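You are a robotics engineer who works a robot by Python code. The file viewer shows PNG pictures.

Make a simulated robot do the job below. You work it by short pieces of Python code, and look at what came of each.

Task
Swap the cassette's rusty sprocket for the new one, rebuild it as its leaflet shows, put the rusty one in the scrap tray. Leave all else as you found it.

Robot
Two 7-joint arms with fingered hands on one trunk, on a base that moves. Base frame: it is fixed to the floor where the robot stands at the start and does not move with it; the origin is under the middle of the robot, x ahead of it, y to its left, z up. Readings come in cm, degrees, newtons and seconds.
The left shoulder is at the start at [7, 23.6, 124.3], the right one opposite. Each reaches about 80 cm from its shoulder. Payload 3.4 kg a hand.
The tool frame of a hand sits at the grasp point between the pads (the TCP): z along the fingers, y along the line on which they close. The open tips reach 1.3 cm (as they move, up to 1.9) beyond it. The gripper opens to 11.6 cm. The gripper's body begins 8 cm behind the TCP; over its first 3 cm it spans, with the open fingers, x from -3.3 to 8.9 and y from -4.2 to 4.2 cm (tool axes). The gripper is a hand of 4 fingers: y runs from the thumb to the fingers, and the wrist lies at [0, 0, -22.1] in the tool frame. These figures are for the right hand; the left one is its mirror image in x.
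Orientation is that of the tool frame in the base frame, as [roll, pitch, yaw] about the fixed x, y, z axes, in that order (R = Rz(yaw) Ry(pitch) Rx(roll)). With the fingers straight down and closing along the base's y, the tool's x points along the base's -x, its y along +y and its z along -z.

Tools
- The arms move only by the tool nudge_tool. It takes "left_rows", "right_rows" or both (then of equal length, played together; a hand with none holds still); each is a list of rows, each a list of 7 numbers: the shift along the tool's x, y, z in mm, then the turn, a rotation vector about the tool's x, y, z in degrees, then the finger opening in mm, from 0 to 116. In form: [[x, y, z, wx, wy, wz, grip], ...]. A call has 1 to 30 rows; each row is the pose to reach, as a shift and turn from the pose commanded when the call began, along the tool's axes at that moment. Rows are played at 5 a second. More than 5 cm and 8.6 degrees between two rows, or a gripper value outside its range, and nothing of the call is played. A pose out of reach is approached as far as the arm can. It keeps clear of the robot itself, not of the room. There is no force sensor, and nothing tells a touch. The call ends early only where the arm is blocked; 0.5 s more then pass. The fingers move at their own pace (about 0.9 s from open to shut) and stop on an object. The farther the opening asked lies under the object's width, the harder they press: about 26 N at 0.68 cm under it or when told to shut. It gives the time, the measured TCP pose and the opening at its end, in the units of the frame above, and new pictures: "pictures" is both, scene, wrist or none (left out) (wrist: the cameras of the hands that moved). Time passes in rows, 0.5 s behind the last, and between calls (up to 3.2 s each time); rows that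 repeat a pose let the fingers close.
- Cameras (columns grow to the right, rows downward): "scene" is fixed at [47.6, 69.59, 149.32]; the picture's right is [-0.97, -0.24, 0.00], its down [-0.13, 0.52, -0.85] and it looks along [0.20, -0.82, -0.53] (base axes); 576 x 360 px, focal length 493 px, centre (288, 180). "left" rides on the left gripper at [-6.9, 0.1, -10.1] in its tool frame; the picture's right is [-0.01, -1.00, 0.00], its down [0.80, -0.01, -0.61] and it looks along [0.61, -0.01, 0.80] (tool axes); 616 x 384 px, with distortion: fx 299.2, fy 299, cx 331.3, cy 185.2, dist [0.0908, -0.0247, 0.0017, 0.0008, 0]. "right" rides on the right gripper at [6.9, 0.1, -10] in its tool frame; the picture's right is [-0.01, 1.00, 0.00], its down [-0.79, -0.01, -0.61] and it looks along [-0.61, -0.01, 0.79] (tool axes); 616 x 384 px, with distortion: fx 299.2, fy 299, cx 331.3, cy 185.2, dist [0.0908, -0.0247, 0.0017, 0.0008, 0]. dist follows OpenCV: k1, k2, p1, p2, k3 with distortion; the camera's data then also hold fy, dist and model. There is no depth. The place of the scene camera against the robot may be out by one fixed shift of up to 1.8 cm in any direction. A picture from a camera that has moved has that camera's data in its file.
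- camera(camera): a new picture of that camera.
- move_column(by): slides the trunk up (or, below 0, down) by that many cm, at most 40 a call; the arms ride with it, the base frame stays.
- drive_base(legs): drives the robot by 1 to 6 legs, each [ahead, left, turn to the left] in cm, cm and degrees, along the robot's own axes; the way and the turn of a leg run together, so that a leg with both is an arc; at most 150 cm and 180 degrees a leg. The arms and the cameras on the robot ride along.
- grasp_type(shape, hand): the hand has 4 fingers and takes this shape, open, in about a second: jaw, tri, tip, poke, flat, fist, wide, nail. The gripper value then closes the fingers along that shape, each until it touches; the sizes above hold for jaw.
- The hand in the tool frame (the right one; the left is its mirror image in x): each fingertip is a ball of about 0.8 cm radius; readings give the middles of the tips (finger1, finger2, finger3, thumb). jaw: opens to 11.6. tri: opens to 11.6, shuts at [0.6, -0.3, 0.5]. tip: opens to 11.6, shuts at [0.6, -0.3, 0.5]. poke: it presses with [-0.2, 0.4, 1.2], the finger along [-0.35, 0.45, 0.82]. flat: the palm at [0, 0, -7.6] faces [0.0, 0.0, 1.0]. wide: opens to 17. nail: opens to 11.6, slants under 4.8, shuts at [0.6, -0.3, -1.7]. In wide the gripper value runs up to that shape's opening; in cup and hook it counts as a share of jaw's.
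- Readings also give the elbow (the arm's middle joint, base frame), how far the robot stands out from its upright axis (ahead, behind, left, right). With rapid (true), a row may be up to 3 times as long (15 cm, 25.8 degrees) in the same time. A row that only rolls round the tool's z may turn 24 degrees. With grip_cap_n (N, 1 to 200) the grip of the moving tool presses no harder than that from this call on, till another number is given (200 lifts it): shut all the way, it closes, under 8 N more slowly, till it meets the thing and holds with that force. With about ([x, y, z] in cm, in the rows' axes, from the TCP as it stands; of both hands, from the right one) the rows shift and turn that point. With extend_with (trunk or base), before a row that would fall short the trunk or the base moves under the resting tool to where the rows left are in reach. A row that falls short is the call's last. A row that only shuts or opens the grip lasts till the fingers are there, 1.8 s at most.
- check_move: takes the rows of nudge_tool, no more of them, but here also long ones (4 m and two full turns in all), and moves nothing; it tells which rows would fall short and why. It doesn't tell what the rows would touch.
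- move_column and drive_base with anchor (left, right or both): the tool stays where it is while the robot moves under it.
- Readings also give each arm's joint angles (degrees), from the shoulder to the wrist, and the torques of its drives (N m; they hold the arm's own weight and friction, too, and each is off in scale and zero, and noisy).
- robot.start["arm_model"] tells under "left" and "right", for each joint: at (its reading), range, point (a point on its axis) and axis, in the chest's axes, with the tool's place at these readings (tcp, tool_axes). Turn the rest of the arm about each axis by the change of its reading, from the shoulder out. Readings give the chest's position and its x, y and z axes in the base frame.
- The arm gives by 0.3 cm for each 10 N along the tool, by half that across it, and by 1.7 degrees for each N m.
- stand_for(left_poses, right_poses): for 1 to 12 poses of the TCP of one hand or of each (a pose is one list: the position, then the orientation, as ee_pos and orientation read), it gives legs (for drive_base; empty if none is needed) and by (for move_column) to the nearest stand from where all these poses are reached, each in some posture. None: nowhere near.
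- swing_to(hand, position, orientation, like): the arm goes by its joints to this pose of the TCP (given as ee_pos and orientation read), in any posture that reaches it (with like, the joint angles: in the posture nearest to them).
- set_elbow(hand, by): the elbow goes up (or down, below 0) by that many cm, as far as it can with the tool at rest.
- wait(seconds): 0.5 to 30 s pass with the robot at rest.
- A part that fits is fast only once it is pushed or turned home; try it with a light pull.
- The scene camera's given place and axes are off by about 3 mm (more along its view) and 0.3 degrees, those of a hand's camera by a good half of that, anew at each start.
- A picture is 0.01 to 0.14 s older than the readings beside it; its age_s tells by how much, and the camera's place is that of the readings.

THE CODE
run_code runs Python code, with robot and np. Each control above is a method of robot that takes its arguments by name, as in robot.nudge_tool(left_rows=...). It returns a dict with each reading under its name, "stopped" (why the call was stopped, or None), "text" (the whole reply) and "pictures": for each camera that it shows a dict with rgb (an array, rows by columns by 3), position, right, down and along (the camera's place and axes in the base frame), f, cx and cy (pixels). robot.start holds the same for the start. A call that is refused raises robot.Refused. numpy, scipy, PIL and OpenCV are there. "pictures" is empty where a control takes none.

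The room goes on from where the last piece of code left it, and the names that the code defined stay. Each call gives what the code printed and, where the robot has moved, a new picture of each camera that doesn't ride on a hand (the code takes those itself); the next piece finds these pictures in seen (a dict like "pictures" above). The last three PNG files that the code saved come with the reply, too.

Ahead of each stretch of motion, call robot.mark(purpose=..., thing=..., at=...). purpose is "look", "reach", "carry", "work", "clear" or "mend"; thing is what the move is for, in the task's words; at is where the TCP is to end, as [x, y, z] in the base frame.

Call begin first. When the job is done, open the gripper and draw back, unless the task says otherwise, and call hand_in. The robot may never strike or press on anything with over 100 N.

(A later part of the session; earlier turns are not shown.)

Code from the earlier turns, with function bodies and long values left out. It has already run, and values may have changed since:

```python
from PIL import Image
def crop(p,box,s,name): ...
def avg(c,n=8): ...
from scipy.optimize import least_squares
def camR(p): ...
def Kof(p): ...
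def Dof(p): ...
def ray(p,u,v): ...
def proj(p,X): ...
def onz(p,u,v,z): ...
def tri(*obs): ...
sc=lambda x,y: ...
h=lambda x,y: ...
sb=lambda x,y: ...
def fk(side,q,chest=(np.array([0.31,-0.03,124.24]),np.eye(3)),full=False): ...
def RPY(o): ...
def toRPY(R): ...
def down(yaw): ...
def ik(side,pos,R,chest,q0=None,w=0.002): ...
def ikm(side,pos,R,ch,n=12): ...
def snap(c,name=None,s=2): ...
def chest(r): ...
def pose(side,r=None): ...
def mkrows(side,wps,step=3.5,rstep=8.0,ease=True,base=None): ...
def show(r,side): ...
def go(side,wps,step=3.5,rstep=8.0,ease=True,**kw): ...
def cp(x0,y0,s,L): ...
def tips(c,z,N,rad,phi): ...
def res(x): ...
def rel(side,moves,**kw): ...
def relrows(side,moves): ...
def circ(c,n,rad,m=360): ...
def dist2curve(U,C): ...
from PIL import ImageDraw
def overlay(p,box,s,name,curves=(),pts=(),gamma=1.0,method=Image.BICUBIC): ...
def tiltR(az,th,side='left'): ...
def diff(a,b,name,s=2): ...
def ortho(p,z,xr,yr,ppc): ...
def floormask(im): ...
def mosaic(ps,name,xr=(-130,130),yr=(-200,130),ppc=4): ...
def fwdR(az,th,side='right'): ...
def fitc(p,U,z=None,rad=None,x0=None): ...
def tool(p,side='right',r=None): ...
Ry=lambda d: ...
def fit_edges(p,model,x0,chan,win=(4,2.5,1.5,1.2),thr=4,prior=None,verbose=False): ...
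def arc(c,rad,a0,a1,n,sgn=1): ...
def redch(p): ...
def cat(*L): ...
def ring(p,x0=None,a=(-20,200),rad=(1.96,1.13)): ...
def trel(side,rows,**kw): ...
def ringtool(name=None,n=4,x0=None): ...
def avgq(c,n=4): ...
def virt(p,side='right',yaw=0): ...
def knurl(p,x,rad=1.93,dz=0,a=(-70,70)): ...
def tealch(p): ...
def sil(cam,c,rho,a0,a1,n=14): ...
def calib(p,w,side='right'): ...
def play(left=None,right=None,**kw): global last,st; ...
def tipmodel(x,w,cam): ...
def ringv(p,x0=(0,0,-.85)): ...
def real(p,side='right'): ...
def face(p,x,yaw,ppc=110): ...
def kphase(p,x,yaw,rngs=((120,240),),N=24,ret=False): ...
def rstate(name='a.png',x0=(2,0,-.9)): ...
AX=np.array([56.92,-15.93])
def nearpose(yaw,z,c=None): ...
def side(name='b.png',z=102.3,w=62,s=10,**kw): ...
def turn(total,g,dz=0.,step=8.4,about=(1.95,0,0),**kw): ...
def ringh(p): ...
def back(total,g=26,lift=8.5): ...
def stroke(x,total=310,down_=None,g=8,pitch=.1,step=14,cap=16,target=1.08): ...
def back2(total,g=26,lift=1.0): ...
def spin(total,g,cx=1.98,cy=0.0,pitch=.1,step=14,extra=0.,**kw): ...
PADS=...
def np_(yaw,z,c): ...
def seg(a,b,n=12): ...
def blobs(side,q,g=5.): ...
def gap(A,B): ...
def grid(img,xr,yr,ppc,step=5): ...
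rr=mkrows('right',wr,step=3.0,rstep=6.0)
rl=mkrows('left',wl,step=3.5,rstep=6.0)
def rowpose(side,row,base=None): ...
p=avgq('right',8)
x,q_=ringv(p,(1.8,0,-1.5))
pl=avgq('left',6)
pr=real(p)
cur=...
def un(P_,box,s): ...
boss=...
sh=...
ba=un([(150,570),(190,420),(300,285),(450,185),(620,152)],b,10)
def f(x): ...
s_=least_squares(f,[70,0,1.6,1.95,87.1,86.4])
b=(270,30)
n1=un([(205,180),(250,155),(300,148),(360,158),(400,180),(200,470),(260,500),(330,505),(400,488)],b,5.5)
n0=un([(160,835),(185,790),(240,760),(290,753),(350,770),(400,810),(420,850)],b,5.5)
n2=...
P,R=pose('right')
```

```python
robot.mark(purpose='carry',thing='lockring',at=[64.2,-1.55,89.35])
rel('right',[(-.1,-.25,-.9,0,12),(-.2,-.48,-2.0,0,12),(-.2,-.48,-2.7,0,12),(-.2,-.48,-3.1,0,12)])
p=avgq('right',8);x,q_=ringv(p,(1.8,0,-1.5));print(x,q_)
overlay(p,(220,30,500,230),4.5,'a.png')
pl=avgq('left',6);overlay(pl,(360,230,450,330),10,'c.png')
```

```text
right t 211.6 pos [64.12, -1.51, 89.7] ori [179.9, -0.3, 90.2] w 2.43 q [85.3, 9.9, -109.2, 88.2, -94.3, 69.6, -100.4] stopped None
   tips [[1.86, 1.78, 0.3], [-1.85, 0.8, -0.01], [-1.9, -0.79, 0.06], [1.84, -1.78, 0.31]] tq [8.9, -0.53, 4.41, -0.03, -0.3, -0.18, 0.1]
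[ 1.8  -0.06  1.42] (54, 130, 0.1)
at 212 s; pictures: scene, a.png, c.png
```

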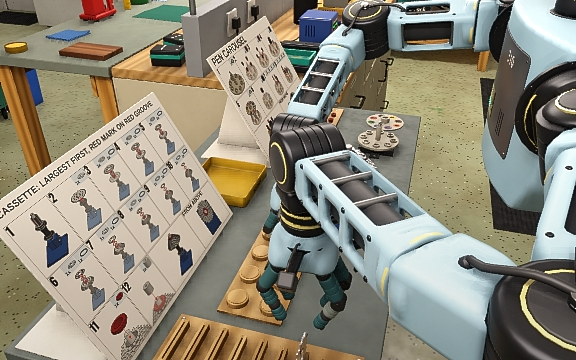

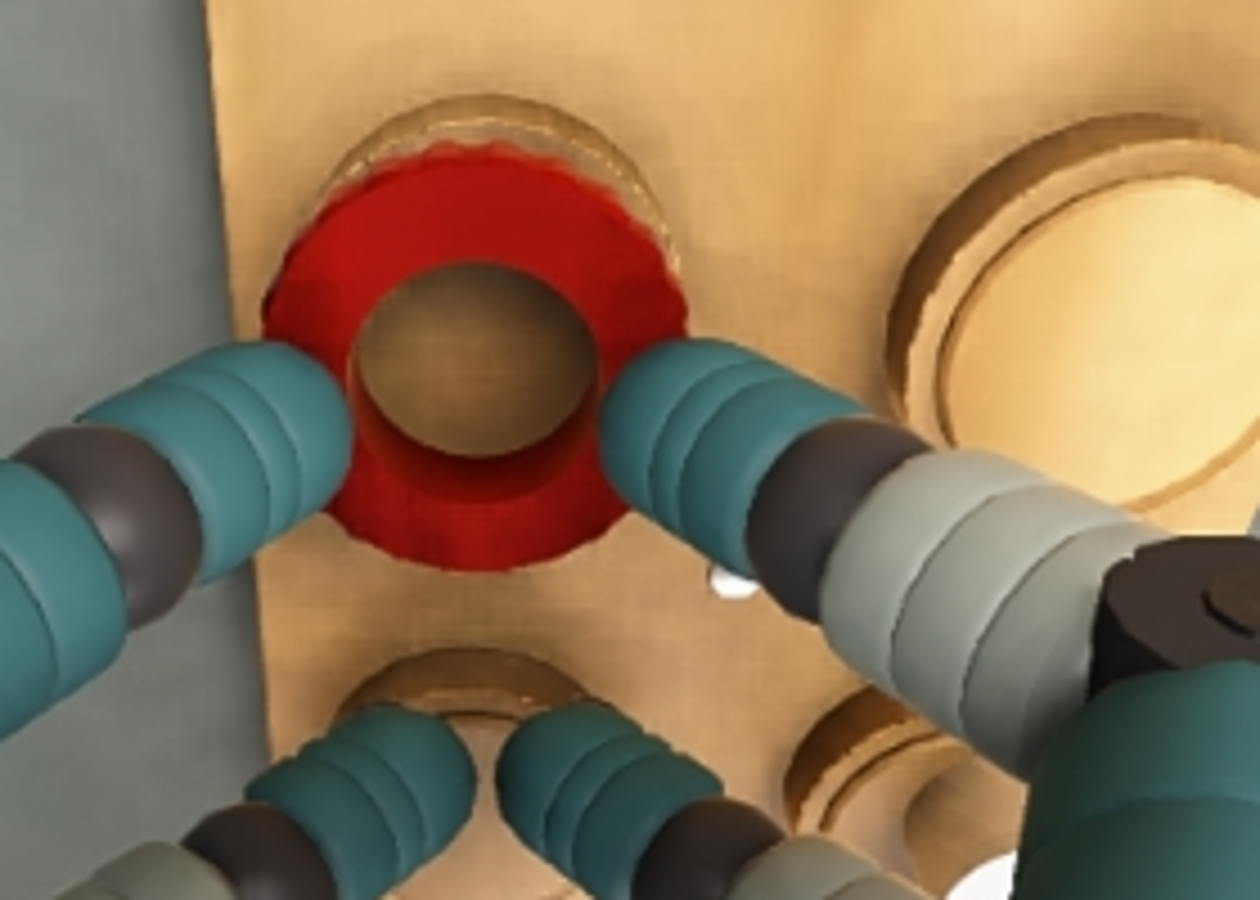

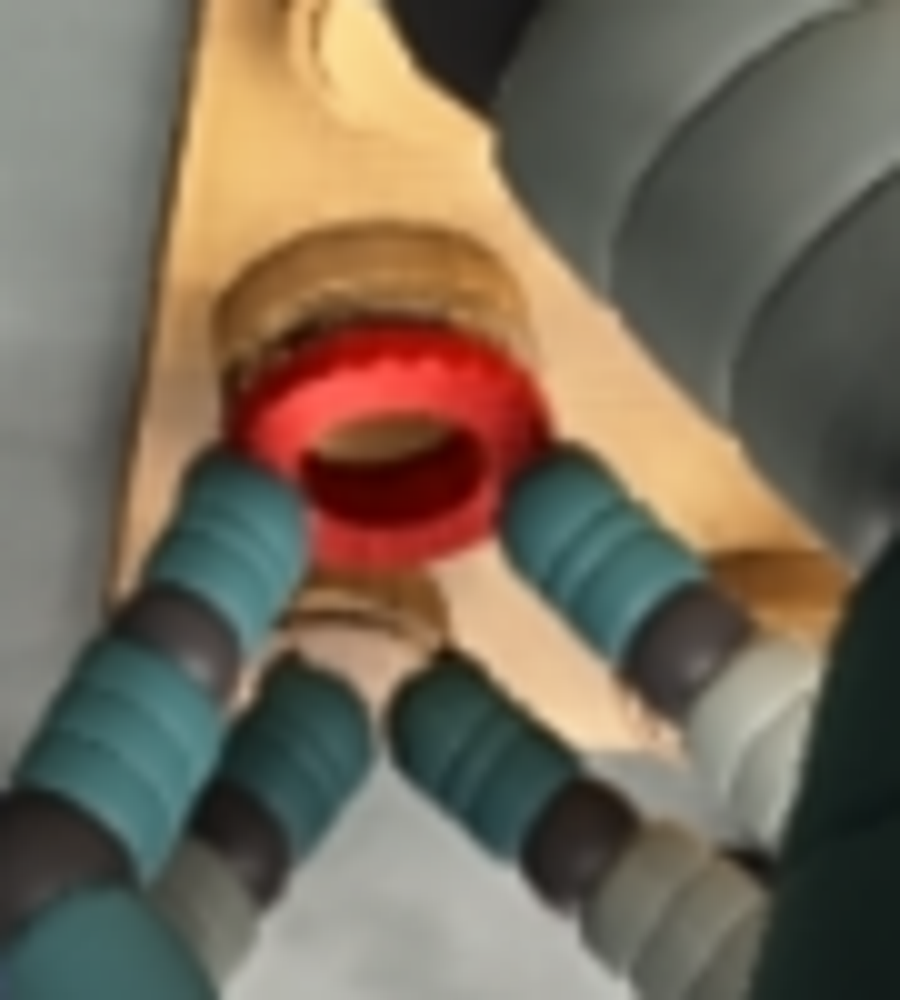

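```python
pr2=real(p);pr1=pr
RING_SET=(pose('right'),x.copy())
robot.mark(purpose='clear',thing='lockring',at=[64.1,-1.5,91.5])
P,R=pose('right');base=(P-[0,0,.33],R)   # commanded pose: 0.33 under the measured one
r0=[[0,0,-3,0,0,0,12],[0,0,-3.2,0,0,0,30],[0,0,-10,0,0,0,34]]
trel('right',r0)
robot.mark(purpose='reach',thing='top sprocket',at=[56.9,-15.9,105.5])
go('right',[((64,-2.5,97),down(90),35),((62.5,-6,104.5),down(90),35),((58.5,-13,106.5),down(90),35),((*AX,105.3),down(90),35,2.0)],step=3.5)
p=avgq('right',8);overlay(p,(200,60,460,300),4.5,'a.png',gamma=1.8)
Image.fromarray(p['rgb']).resize((1232,768),Image.BICUBIC).save('b.png')
pl=avgq('left',6);overlay(pl,(360,230,450,330),10,'c.png')
```

```text
right t 213.5 pos [64.07, -1.46, 90.25] ori [180.0, 0.2, 90.3] w 3.46 q [86.0, 10.0, -108.8, 89.0, -94.0, 70.5, -100.0] stopped None
   tips [[1.88, 2.46, 0.57], [-1.87, 2.54, 0.54], [-1.9, -2.48, 0.52], [1.92, -2.46, 0.44]] tq [13.7, -0.27, 9.34, 0.47, -0.11, -0.01, 0.01]
right t 216.2 pos [56.81, -16.05, 105.36] ori [-180.0, 0.0, 89.9] w 3.43 q [103.2, 48.0, -99.3, 129.7, -83.0, 84.6, -99.2] stopped None
   tips [[1.88, 2.46, 0.57], [-1.87, 2.54, 0.54], [-1.9, -2.48, 0.52], [1.92, -2.46, 0.44]] tq [9.47, -1.36, 8.2, -0.75, -0.15, -0.02, 0.09]
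at 216 s; pictures: scene, a.png, b.png, c.png
```

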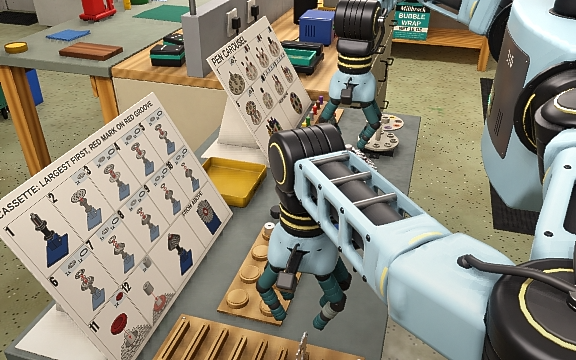

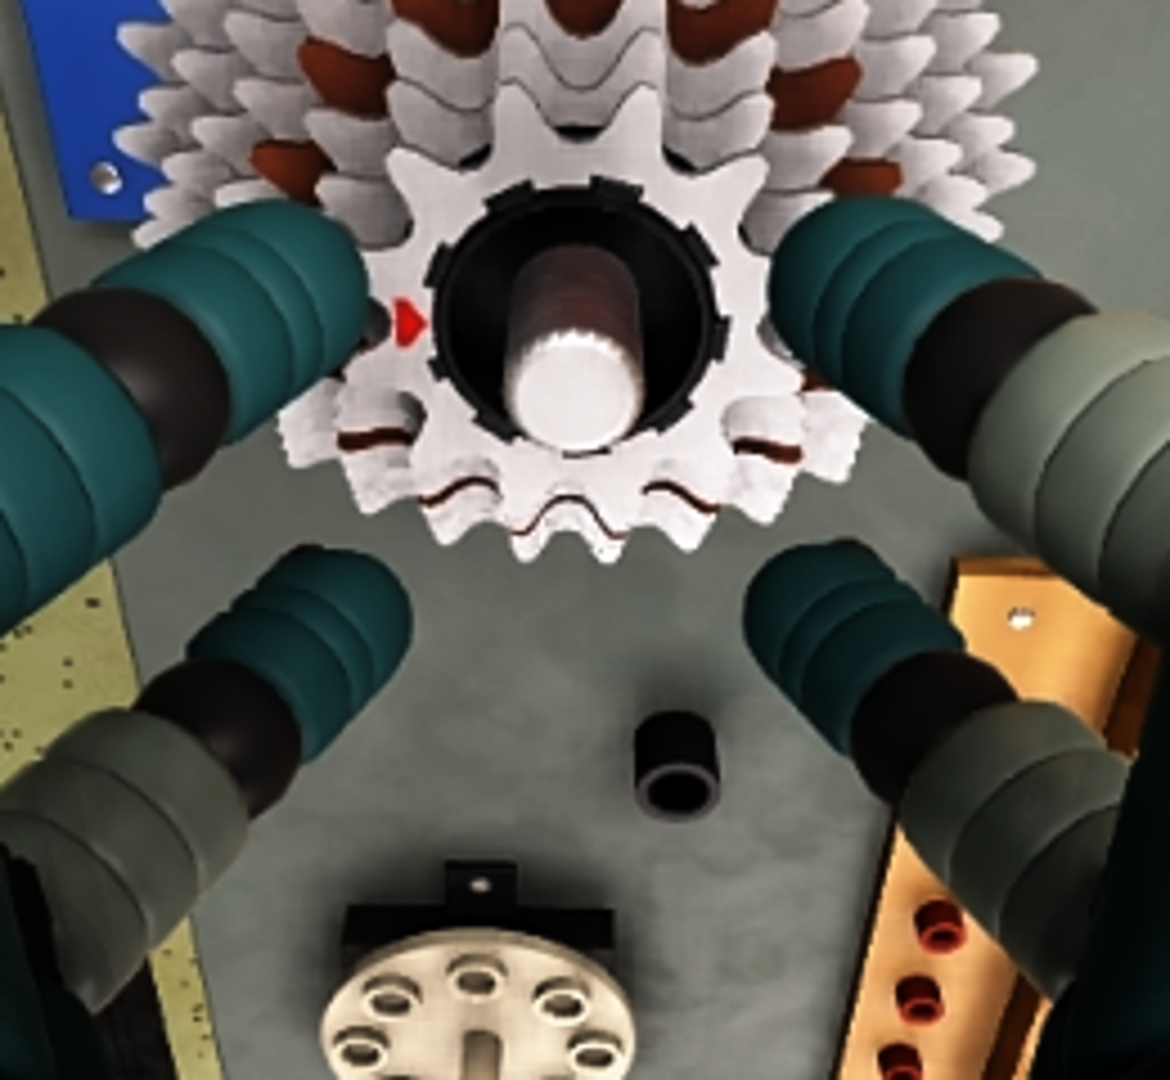

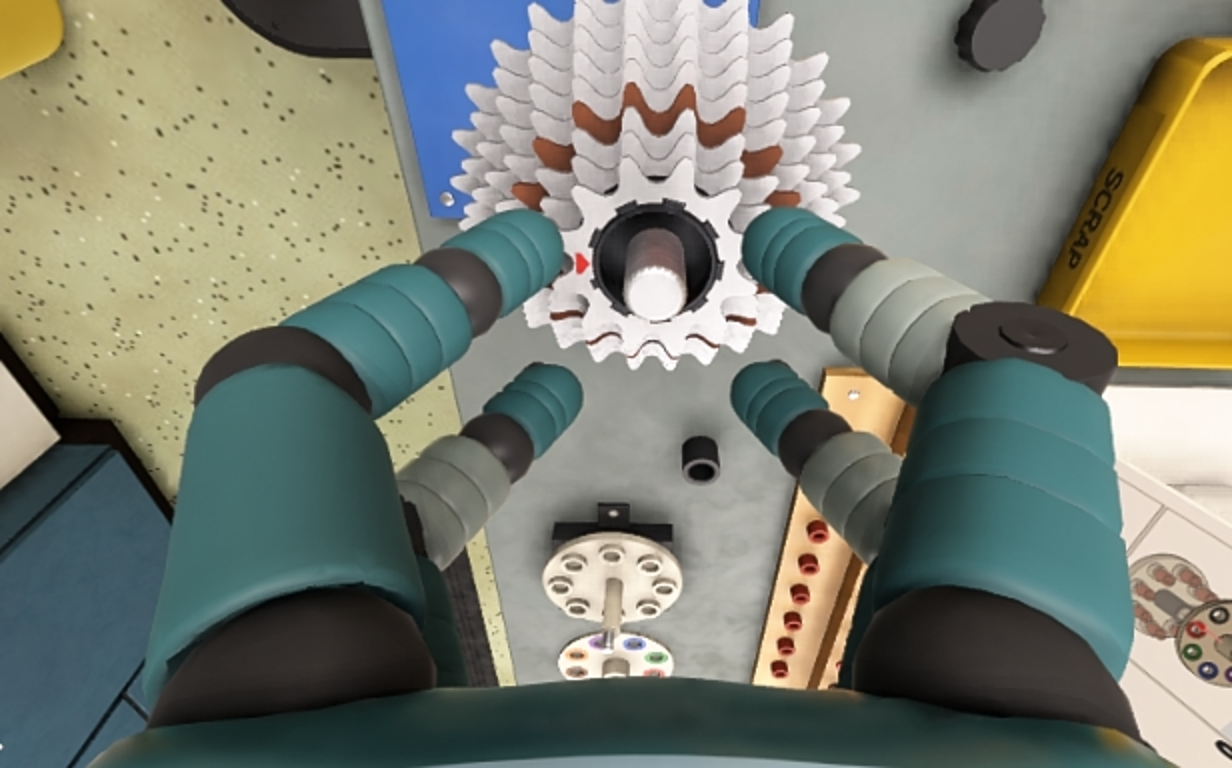

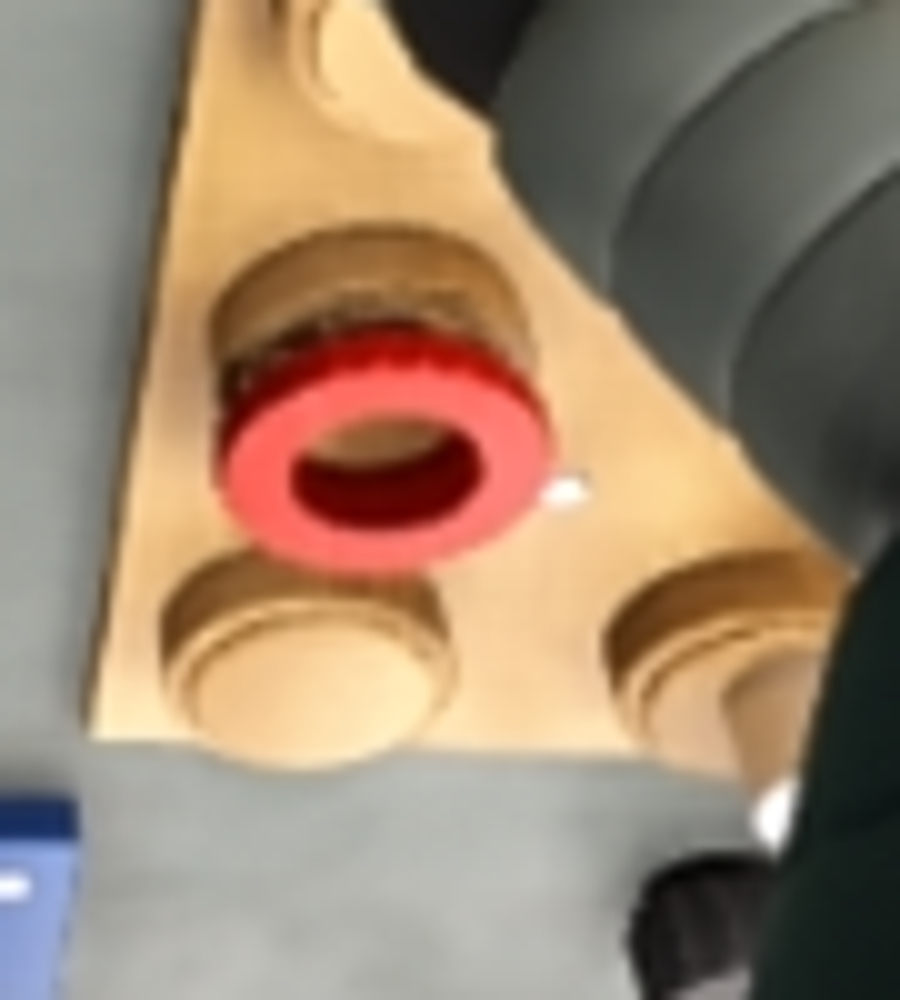

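```python
p=avgq('right',12);pv=virt(p);pS9=p
P,R=pose('right');c=R.T@(np.r_[AX,101.6]-P)*[1,-1,-1];print(c)
ppc=150
img=ortho(pv,c[2]-.3,(-3.6,3.6),(-3.6,3.6),ppc)
g=(np.clip(img/255.,0,1)**0.6*255).astype(np.uint8);grid(g,(-3.6,3.6),(-3.6,3.6),ppc,1).save('a.png')
overlay(p,(275,85,380,180),11,'b.png',gamma=.55)
```

```text
[ 0.12 -0.11 -3.76]
at 216 s; pictures: a.png, b.png
```

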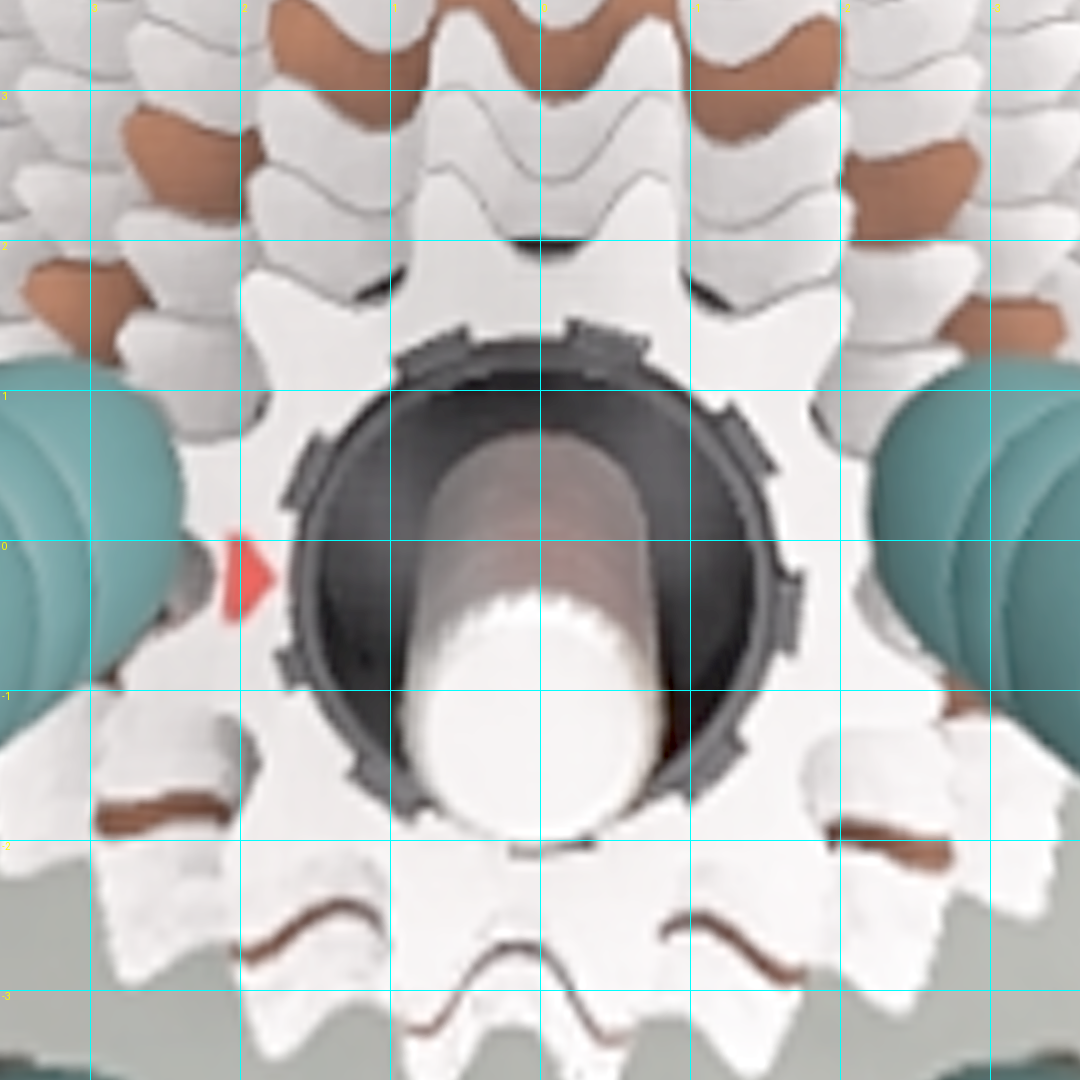

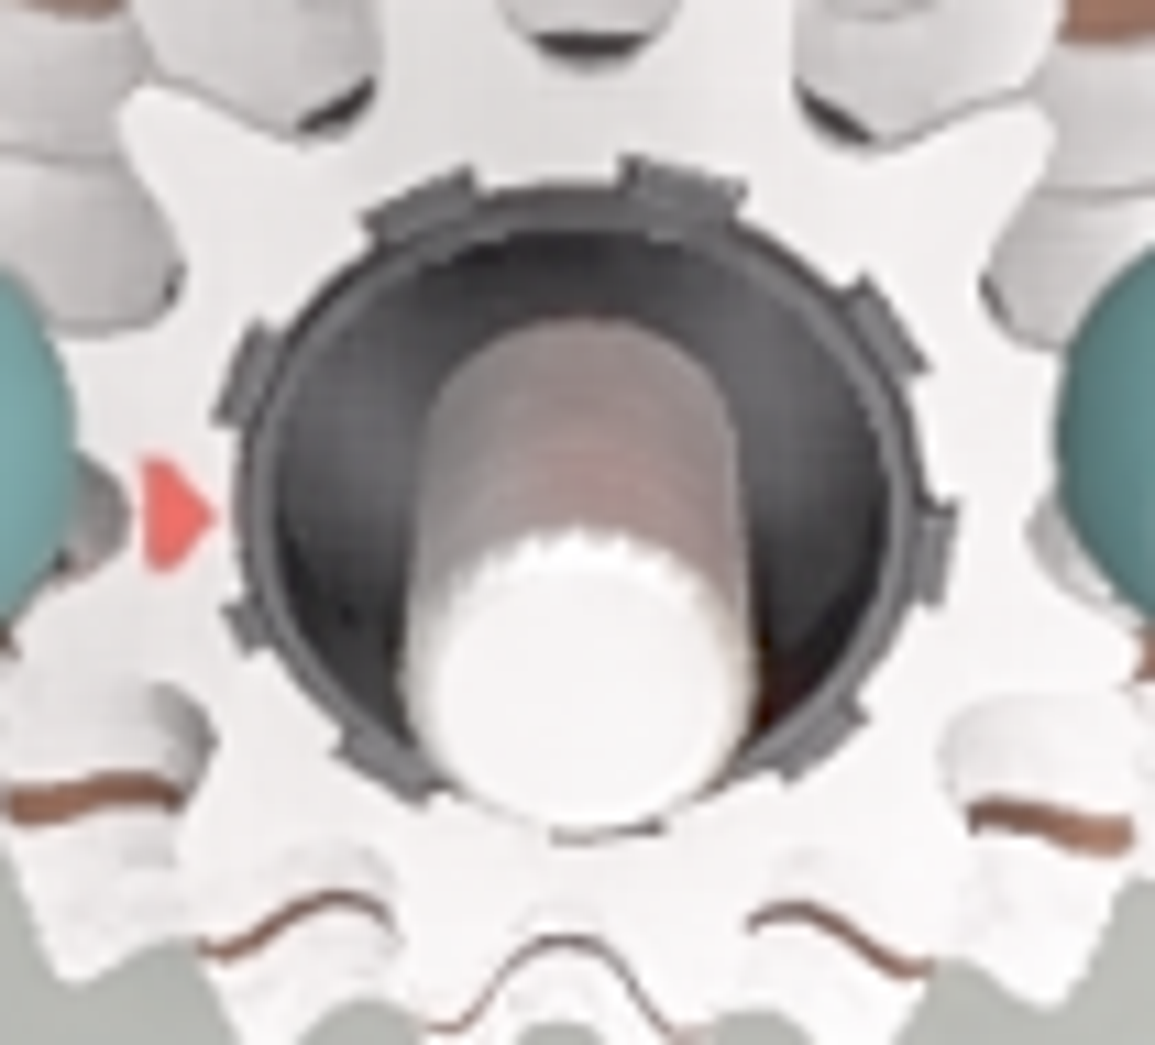

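```python
def gray(p): return p['rgb'].astype(float).mean(2)
def boremodel(c,k,ri,ro,hw=9.,far=70):
    L=[]
    N_=[(k-23.5-40*j-hw,k-23.5-40*j+hw) for j in range(8)]+[(k+14.5,k+16.5+hw)]
    for a0,a1 in N_:
        L.append(arc(c,ro,a0+3,a1-3,4,-1))
        for a,s in ((a0,1),(a1,-1)):
            t=np.radians(a);e=np.array([np.cos(t),np.sin(t),0]);n=np.array([-np.sin(t),np.cos(t),0])*s
            L.append((np.array(c)+np.outer([(ri+ro)/2-.01,(ri+ro)/2+.01],e),np.array([n,n])))
    for j in range(7): L.append(arc(c,ri,k-23.5-40*j-hw-3,k-63.5-40*j+hw+3,5,-1))
    L.append(arc(c,ri,k-11,k+11,6,-1));L.append(arc(c,ri,k+16.5+hw+3,k+56.5-hw-3,5,-1))
    return cat(*L)
def sel(model,x0,keep):
    P_,N=model(np.array(x0,float));m=keep(P_,N);return lambda x:tuple(a[m] for a in model(x))
x0=[-.22,-.03,88.2,1.62,1.77,9]
m=sel(lambda x:boremodel([x[0],x[1],-3.91],*x[2:]),x0,lambda P_,N:P_[:,0]>-1.3)
xb,q_=fit_edges(pv,m,x0,gray(p),win=(2,1.5,1.2),thr=10);print(xb,q_)
overlay(pv,(275,85,380,180),11,'b.png',pts=[m(xb)[0]],gamma=.7)
# tooth profile from the rusty sprocket
zr=-3.91-3*.425;ppc=120
img=ortho(pv,zr,(-1,4.5),(-4.5,4.5),ppc);im=Image.fromarray(img);d=ImageDraw.Draw(im)
for r_ in (3.93,3.35):
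    cx,cy=(4.5-xb[1])*ppc,(4.5-xb[0])*ppc;d.ellipse([cx-r_*ppc,cy-r_*ppc,cx+r_*ppc,cy+r_*ppc],outline='lime')
im.save('a.png')
```

```text
[-0.22  0.03 87.44  1.64  1.78  9.46] (85, 85, 0.09)
at 216 s; pictures: b.png, a.png
```

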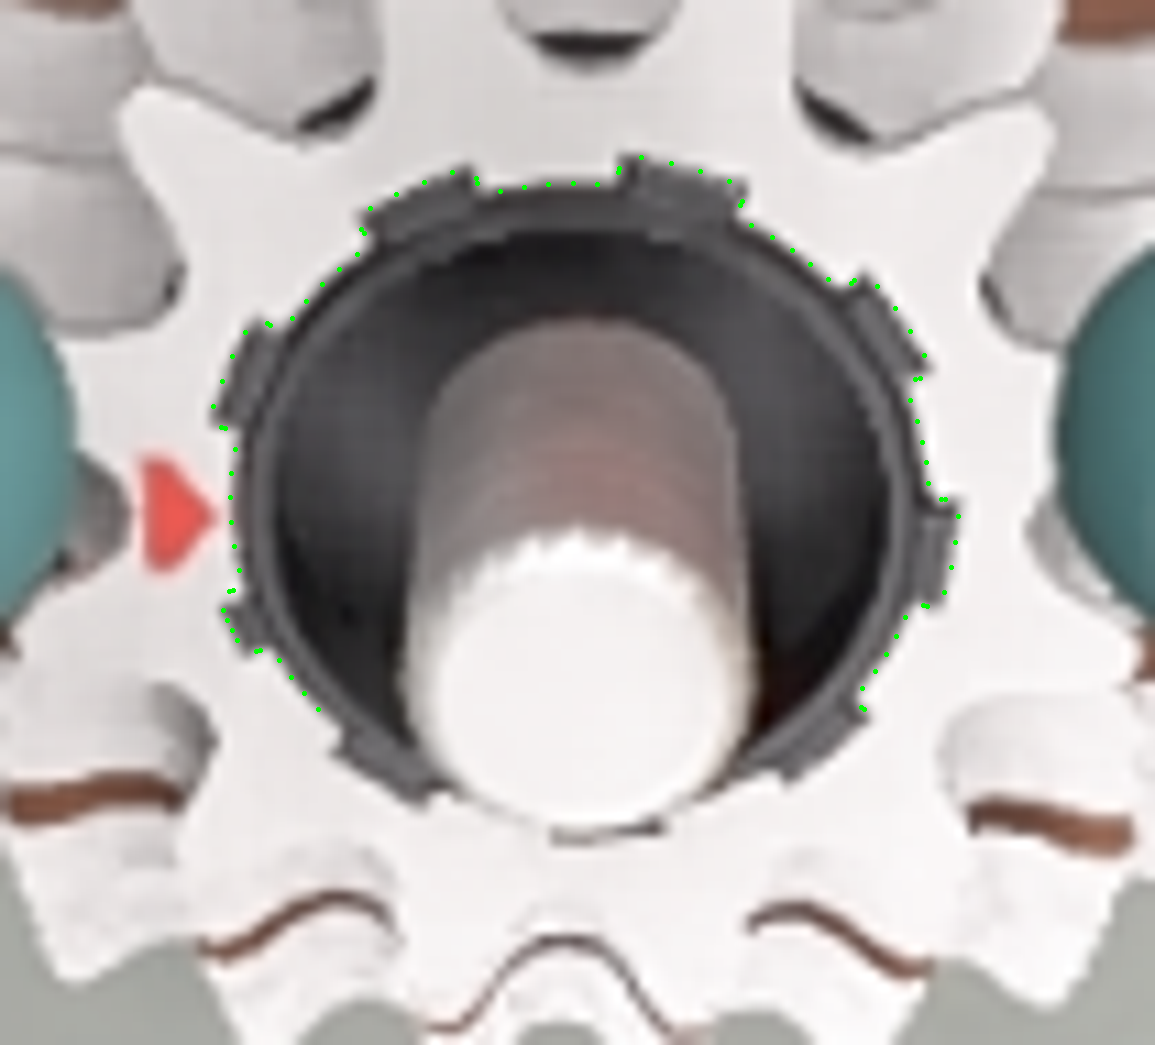

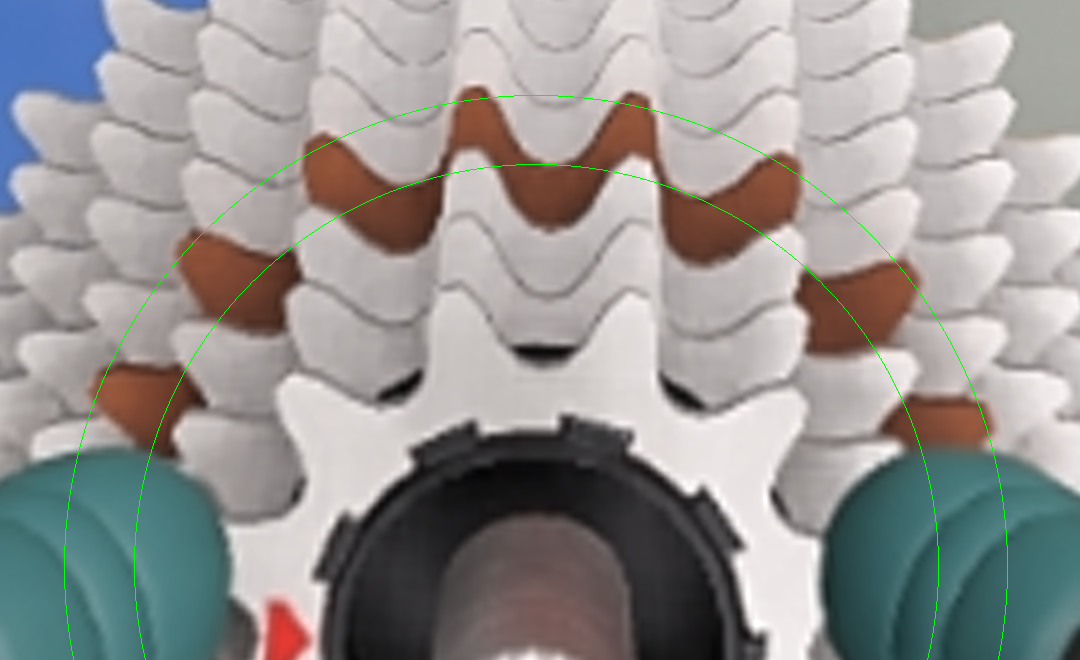

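```python
RI,RO,HW=1.64,1.78,9.46
def borefit(p,x0,xmin=-1.1,win=(3,2,1.5,1.2),name=None,chan=None):
    pv=virt(p);m=sel(lambda x:boremodel(x[:3],x[3],RI,RO,HW),x0,lambda P_,N:(P_[:,0]-x0[0])>xmin)
    x,q_=fit_edges(pv,m,x0,gray(p) if chan is None else chan,win=win,thr=10)
    if name:
        u,v=proj(pv,x[:3])[0].astype(int);overlay(pv,(u-110,v-85,u+110,v+95),5.5,name,pts=[m(x)[0]],gamma=1.2)
    return x,q_
robot.mark(purpose='reach',thing='top sprocket',at=[56.85,-16.2,102.8])
dx,dy,dz=-2.2,-.3,25.6
trel('right',[[dx*.6,dy,dz*.35,0,0,0,35],[dx,dy,dz*.72,0,0,0,35],[dx,dy,dz*.92,0,0,0,35],[dx,dy,dz,0,0,0,35]])
p=avgq('right',8);xb,q_=borefit(p,[0,0,-1.5,87.4],name='a.png',win=(5,3,1.5,1.2));print(xb,q_)
```

```text
right t 217.4 pos [56.95, -16.21, 102.68] ori [-180.0, -0.2, 89.8] w 3.45 q [100.3, 48.3, -101.7, 129.9, -87.4, 82.3, -99.1] stopped None
   tips [[1.88, 2.46, 0.57], [-1.87, 2.54, 0.54], [-1.9, -2.48, 0.52], [1.85, -2.48, 0.44]] tq [9.29, -0.05, 7.32, -0.14, -0.24, 0.07, 0.02]
[ 0.01  0.03 -1.34 87.31] (86, 86, 0.1)
at 217 s; pictures: scene, a.png
```

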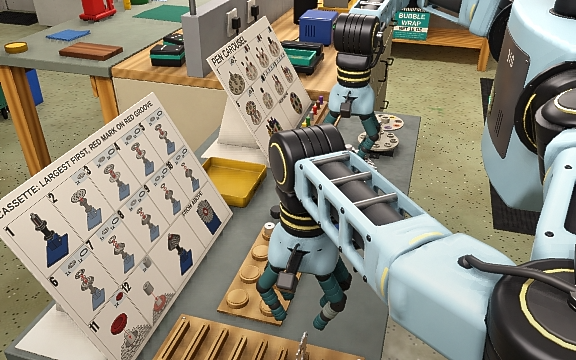

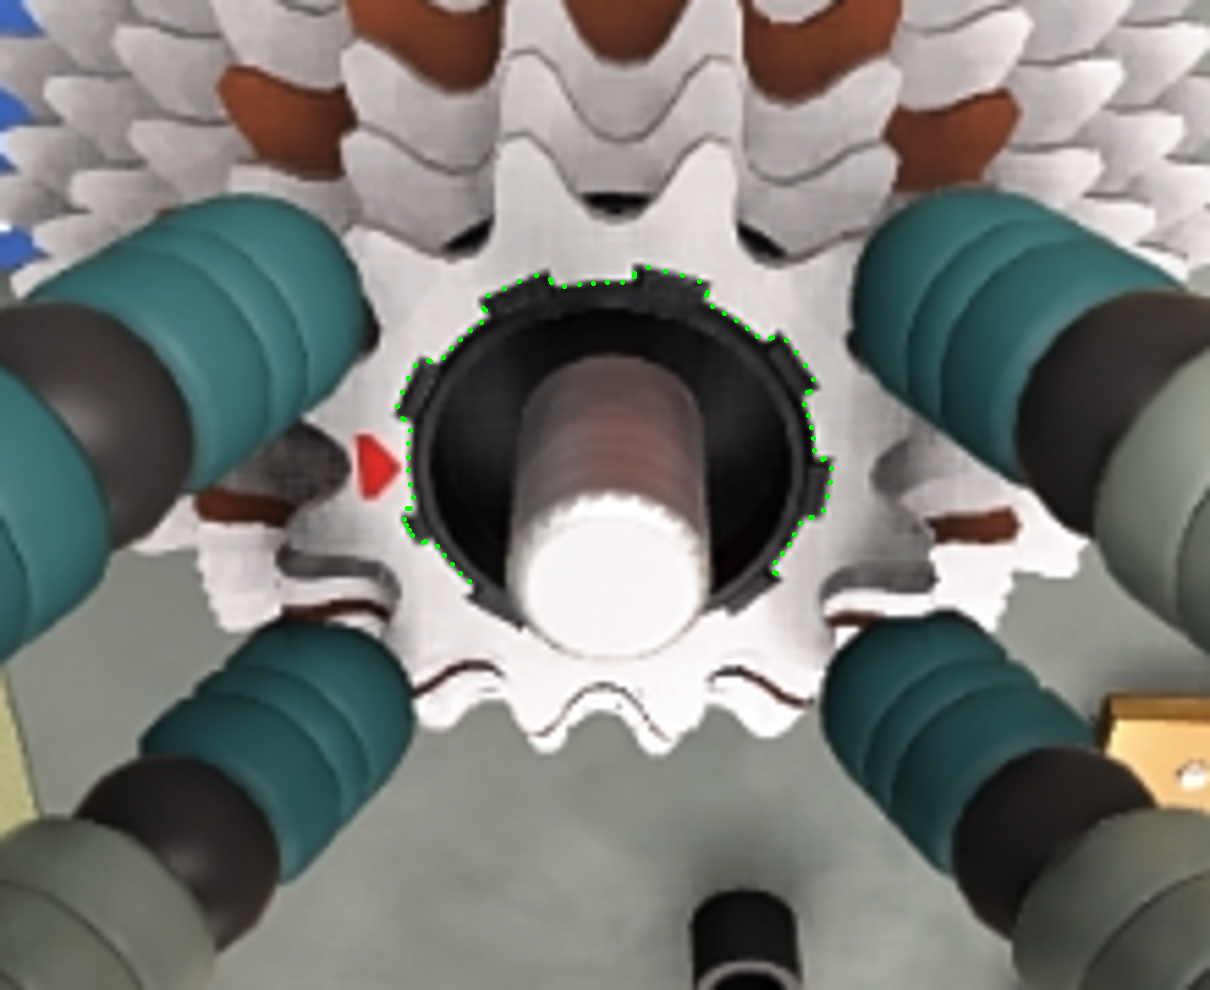

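```python
trel('right',[[0,0,0,0,0,0,12],[0,0,0,0,0,0,12]],grip_cap_n=14)
p=avgq('right',8);xb,q_=borefit(p,xb,name='a.png');print(xb,q_)
```

```text
right t 218.5 pos [56.96, -16.23, 102.73] ori [-179.9, -0.2, 89.9] w 2.8 q [100.3, 48.3, -101.7, 129.9, -87.3, 82.4, -99.2] stopped None
   tips [[1.93, 2.24, 0.42], [-1.91, 1.98, 0.33], [-1.87, -2.04, 0.43], [1.91, -2.17, 0.47]] tq [8.99, -0.5, 6.89, -0.03, -0.26, -0.01, 0.04]
[ 0.04  0.02 -1.41 86.66] (84, 86, 0.11)
at 219 s; pictures: scene, a.png
```

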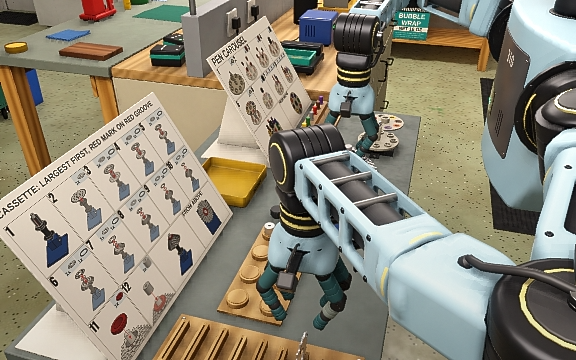

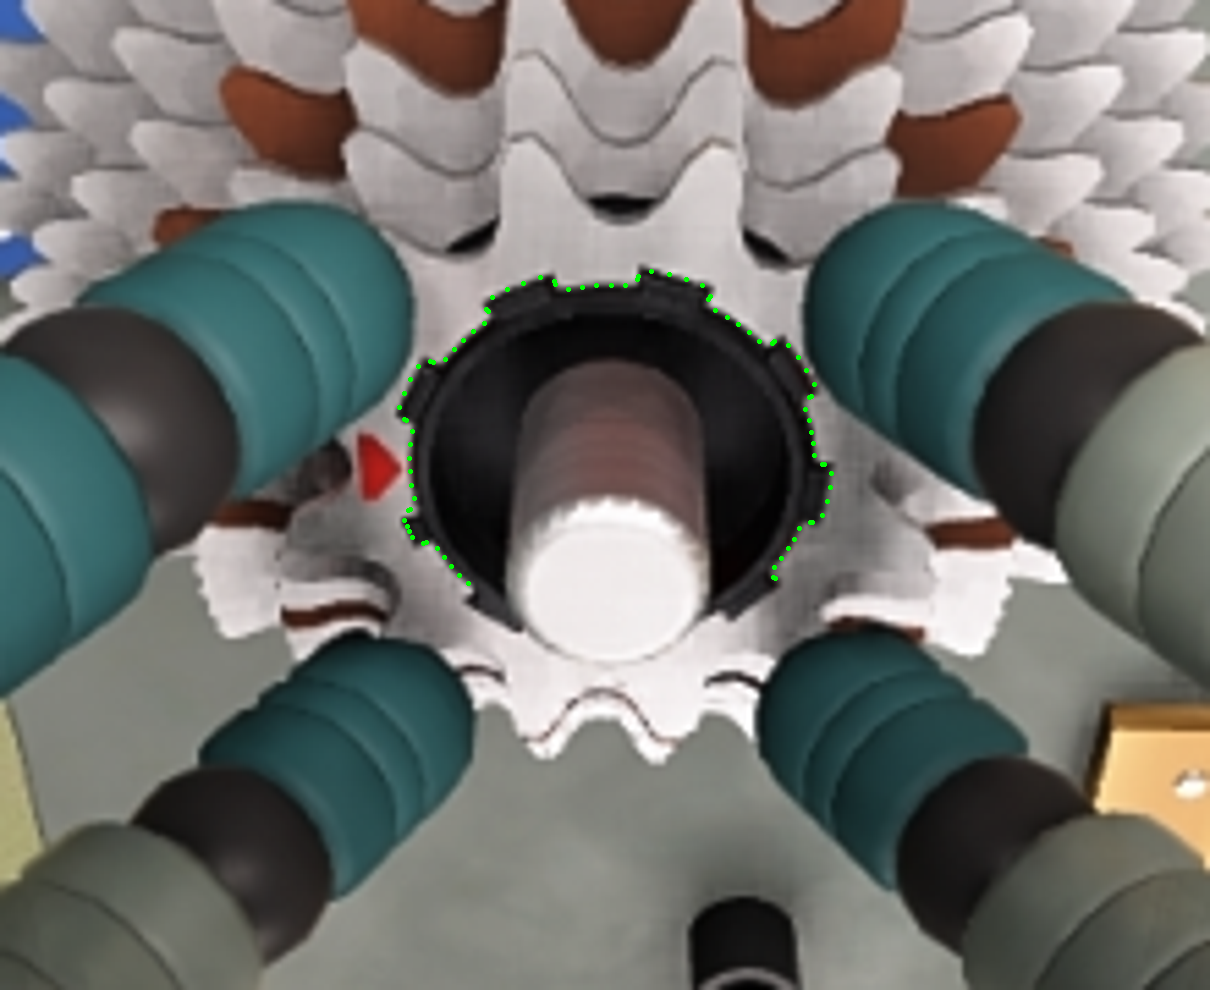

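```python
REF={}
REF['S9_seat']=(p,pose('right'),xb)
robot.mark(purpose='carry',thing='top sprocket',at=[56.95,-16.2,103.3])
trel('right',[[0,0,-2.5,0,0,0,12],[0,0,-6,0,0,0,12]])
p=avgq('right',8);xb,q_=borefit(p,xb,name='a.png');print(xb,q_)
REF['S9_up']=(p,pose('right'),xb)
```

```text
right t 219.5 pos [56.95, -16.33, 103.24] ori [-180.0, -0.1, 89.8] w 2.79 q [100.7, 48.3, -101.2, 129.9, -86.6, 82.9, -99.1] stopped None
   tips [[1.91, 2.1, 0.39], [-1.9, 1.89, 0.37], [-1.89, -1.97, 0.5], [1.86, -2.11, 0.39]] tq [10.73, -0.28, 8.72, -0.39, -0.08, -0.01, 0.06]
[ 0.05  0.   -1.43 86.86] (81, 86, 0.11)
at 219 s; pictures: scene, a.png
```

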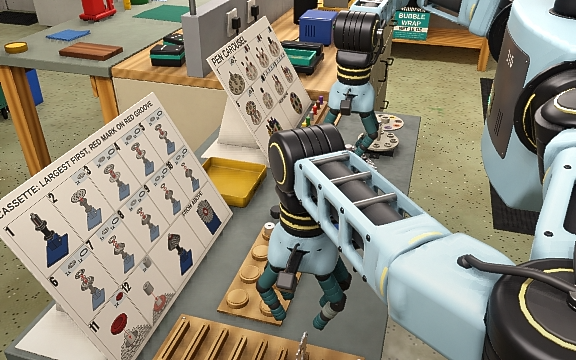

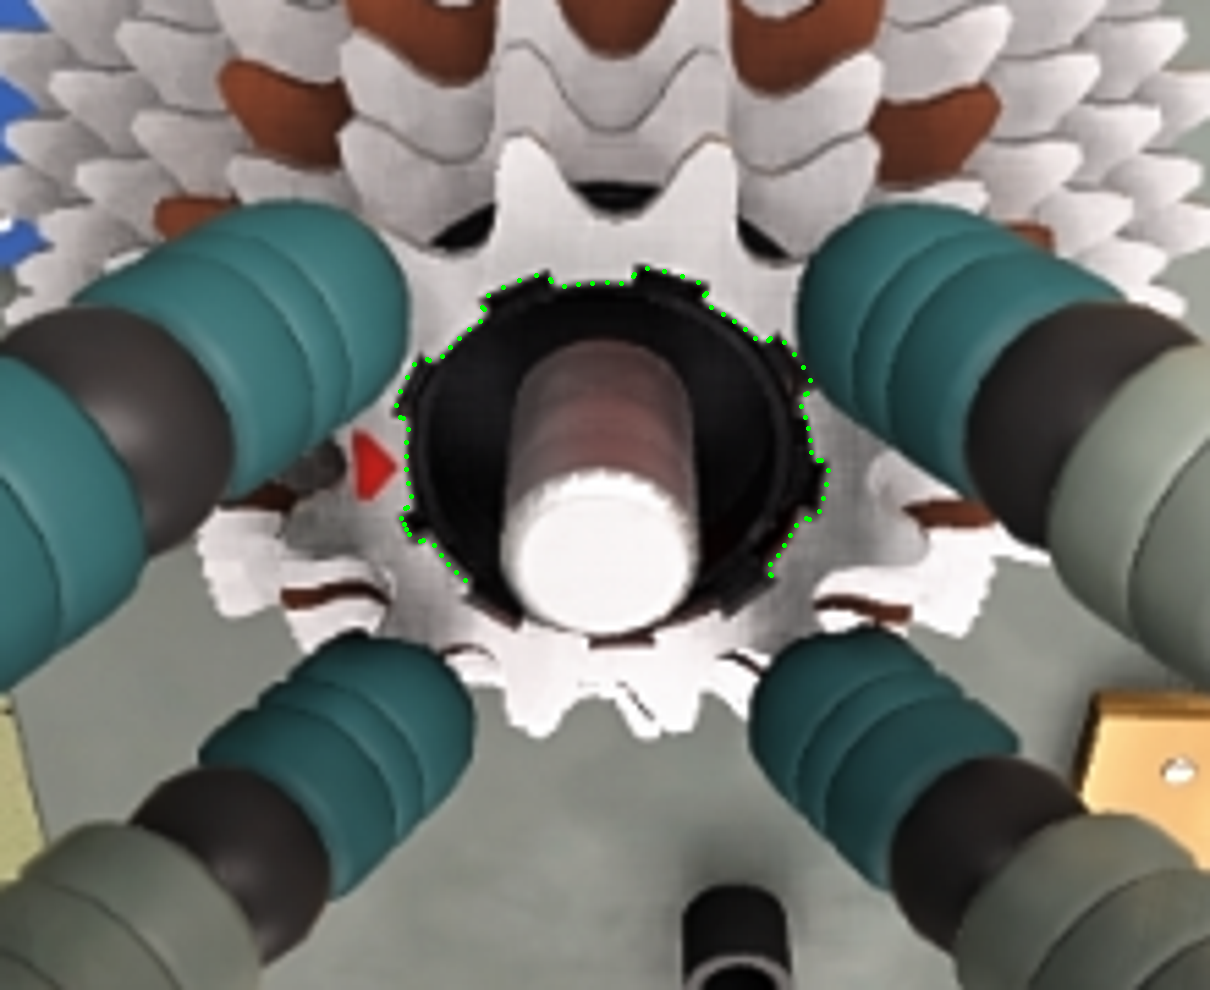

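```python
PADS.update({'N0':(63.8,-6.0),'N1':(64.1,0.2),'F1':(70.18,-0.03),'N2':(64.35,6.35),'F0':(69.9,-6.2)})
AX=np.array([56.97,-16.2])
robot.mark(purpose='carry',thing='top sprocket',at=[63.8,-6.0,90.0])
P,R=pose('right');D=down(90)
go('right',[(P+[0,0,2.6],D,12,1.3),((58.5,-14,107),D,12,2),((63.2,-7,104),D,12),((63.9,-5.8,98),D,12),((63.8,-6.0,90.0),D,12,2.5)],step=3.0)
p=avgq('right',8);xb,q_=borefit(p,xb,name='a.png');print(xb,q_)
overlay(p,(200,40,460,260),4.5,'b.png',gamma=1.5)
pl=avgq('left',6);overlay(pl,(350,240,450,340),10,'c.png')
```

```text
right t 222.5 pos [63.73, -5.84, 90.03] ori [-179.9, 0.1, 90.3] w 2.73 q [86.6, 18.7, -109.9, 96.9, -96.1, 69.7, -100.4] stopped None
   tips [[1.91, 2.1, 0.39], [-1.9, 1.89, 0.37], [-1.89, -1.97, 0.5], [1.86, -2.11, 0.39]] tq [12.38, -0.3, 8.61, 0.55, -0.22, -0.09, 0.13]
[ 0.1  -0.02 -1.36 87.01] (77, 86, 0.19)
at 222 s; pictures: scene, a.png, b.png, c.png
```

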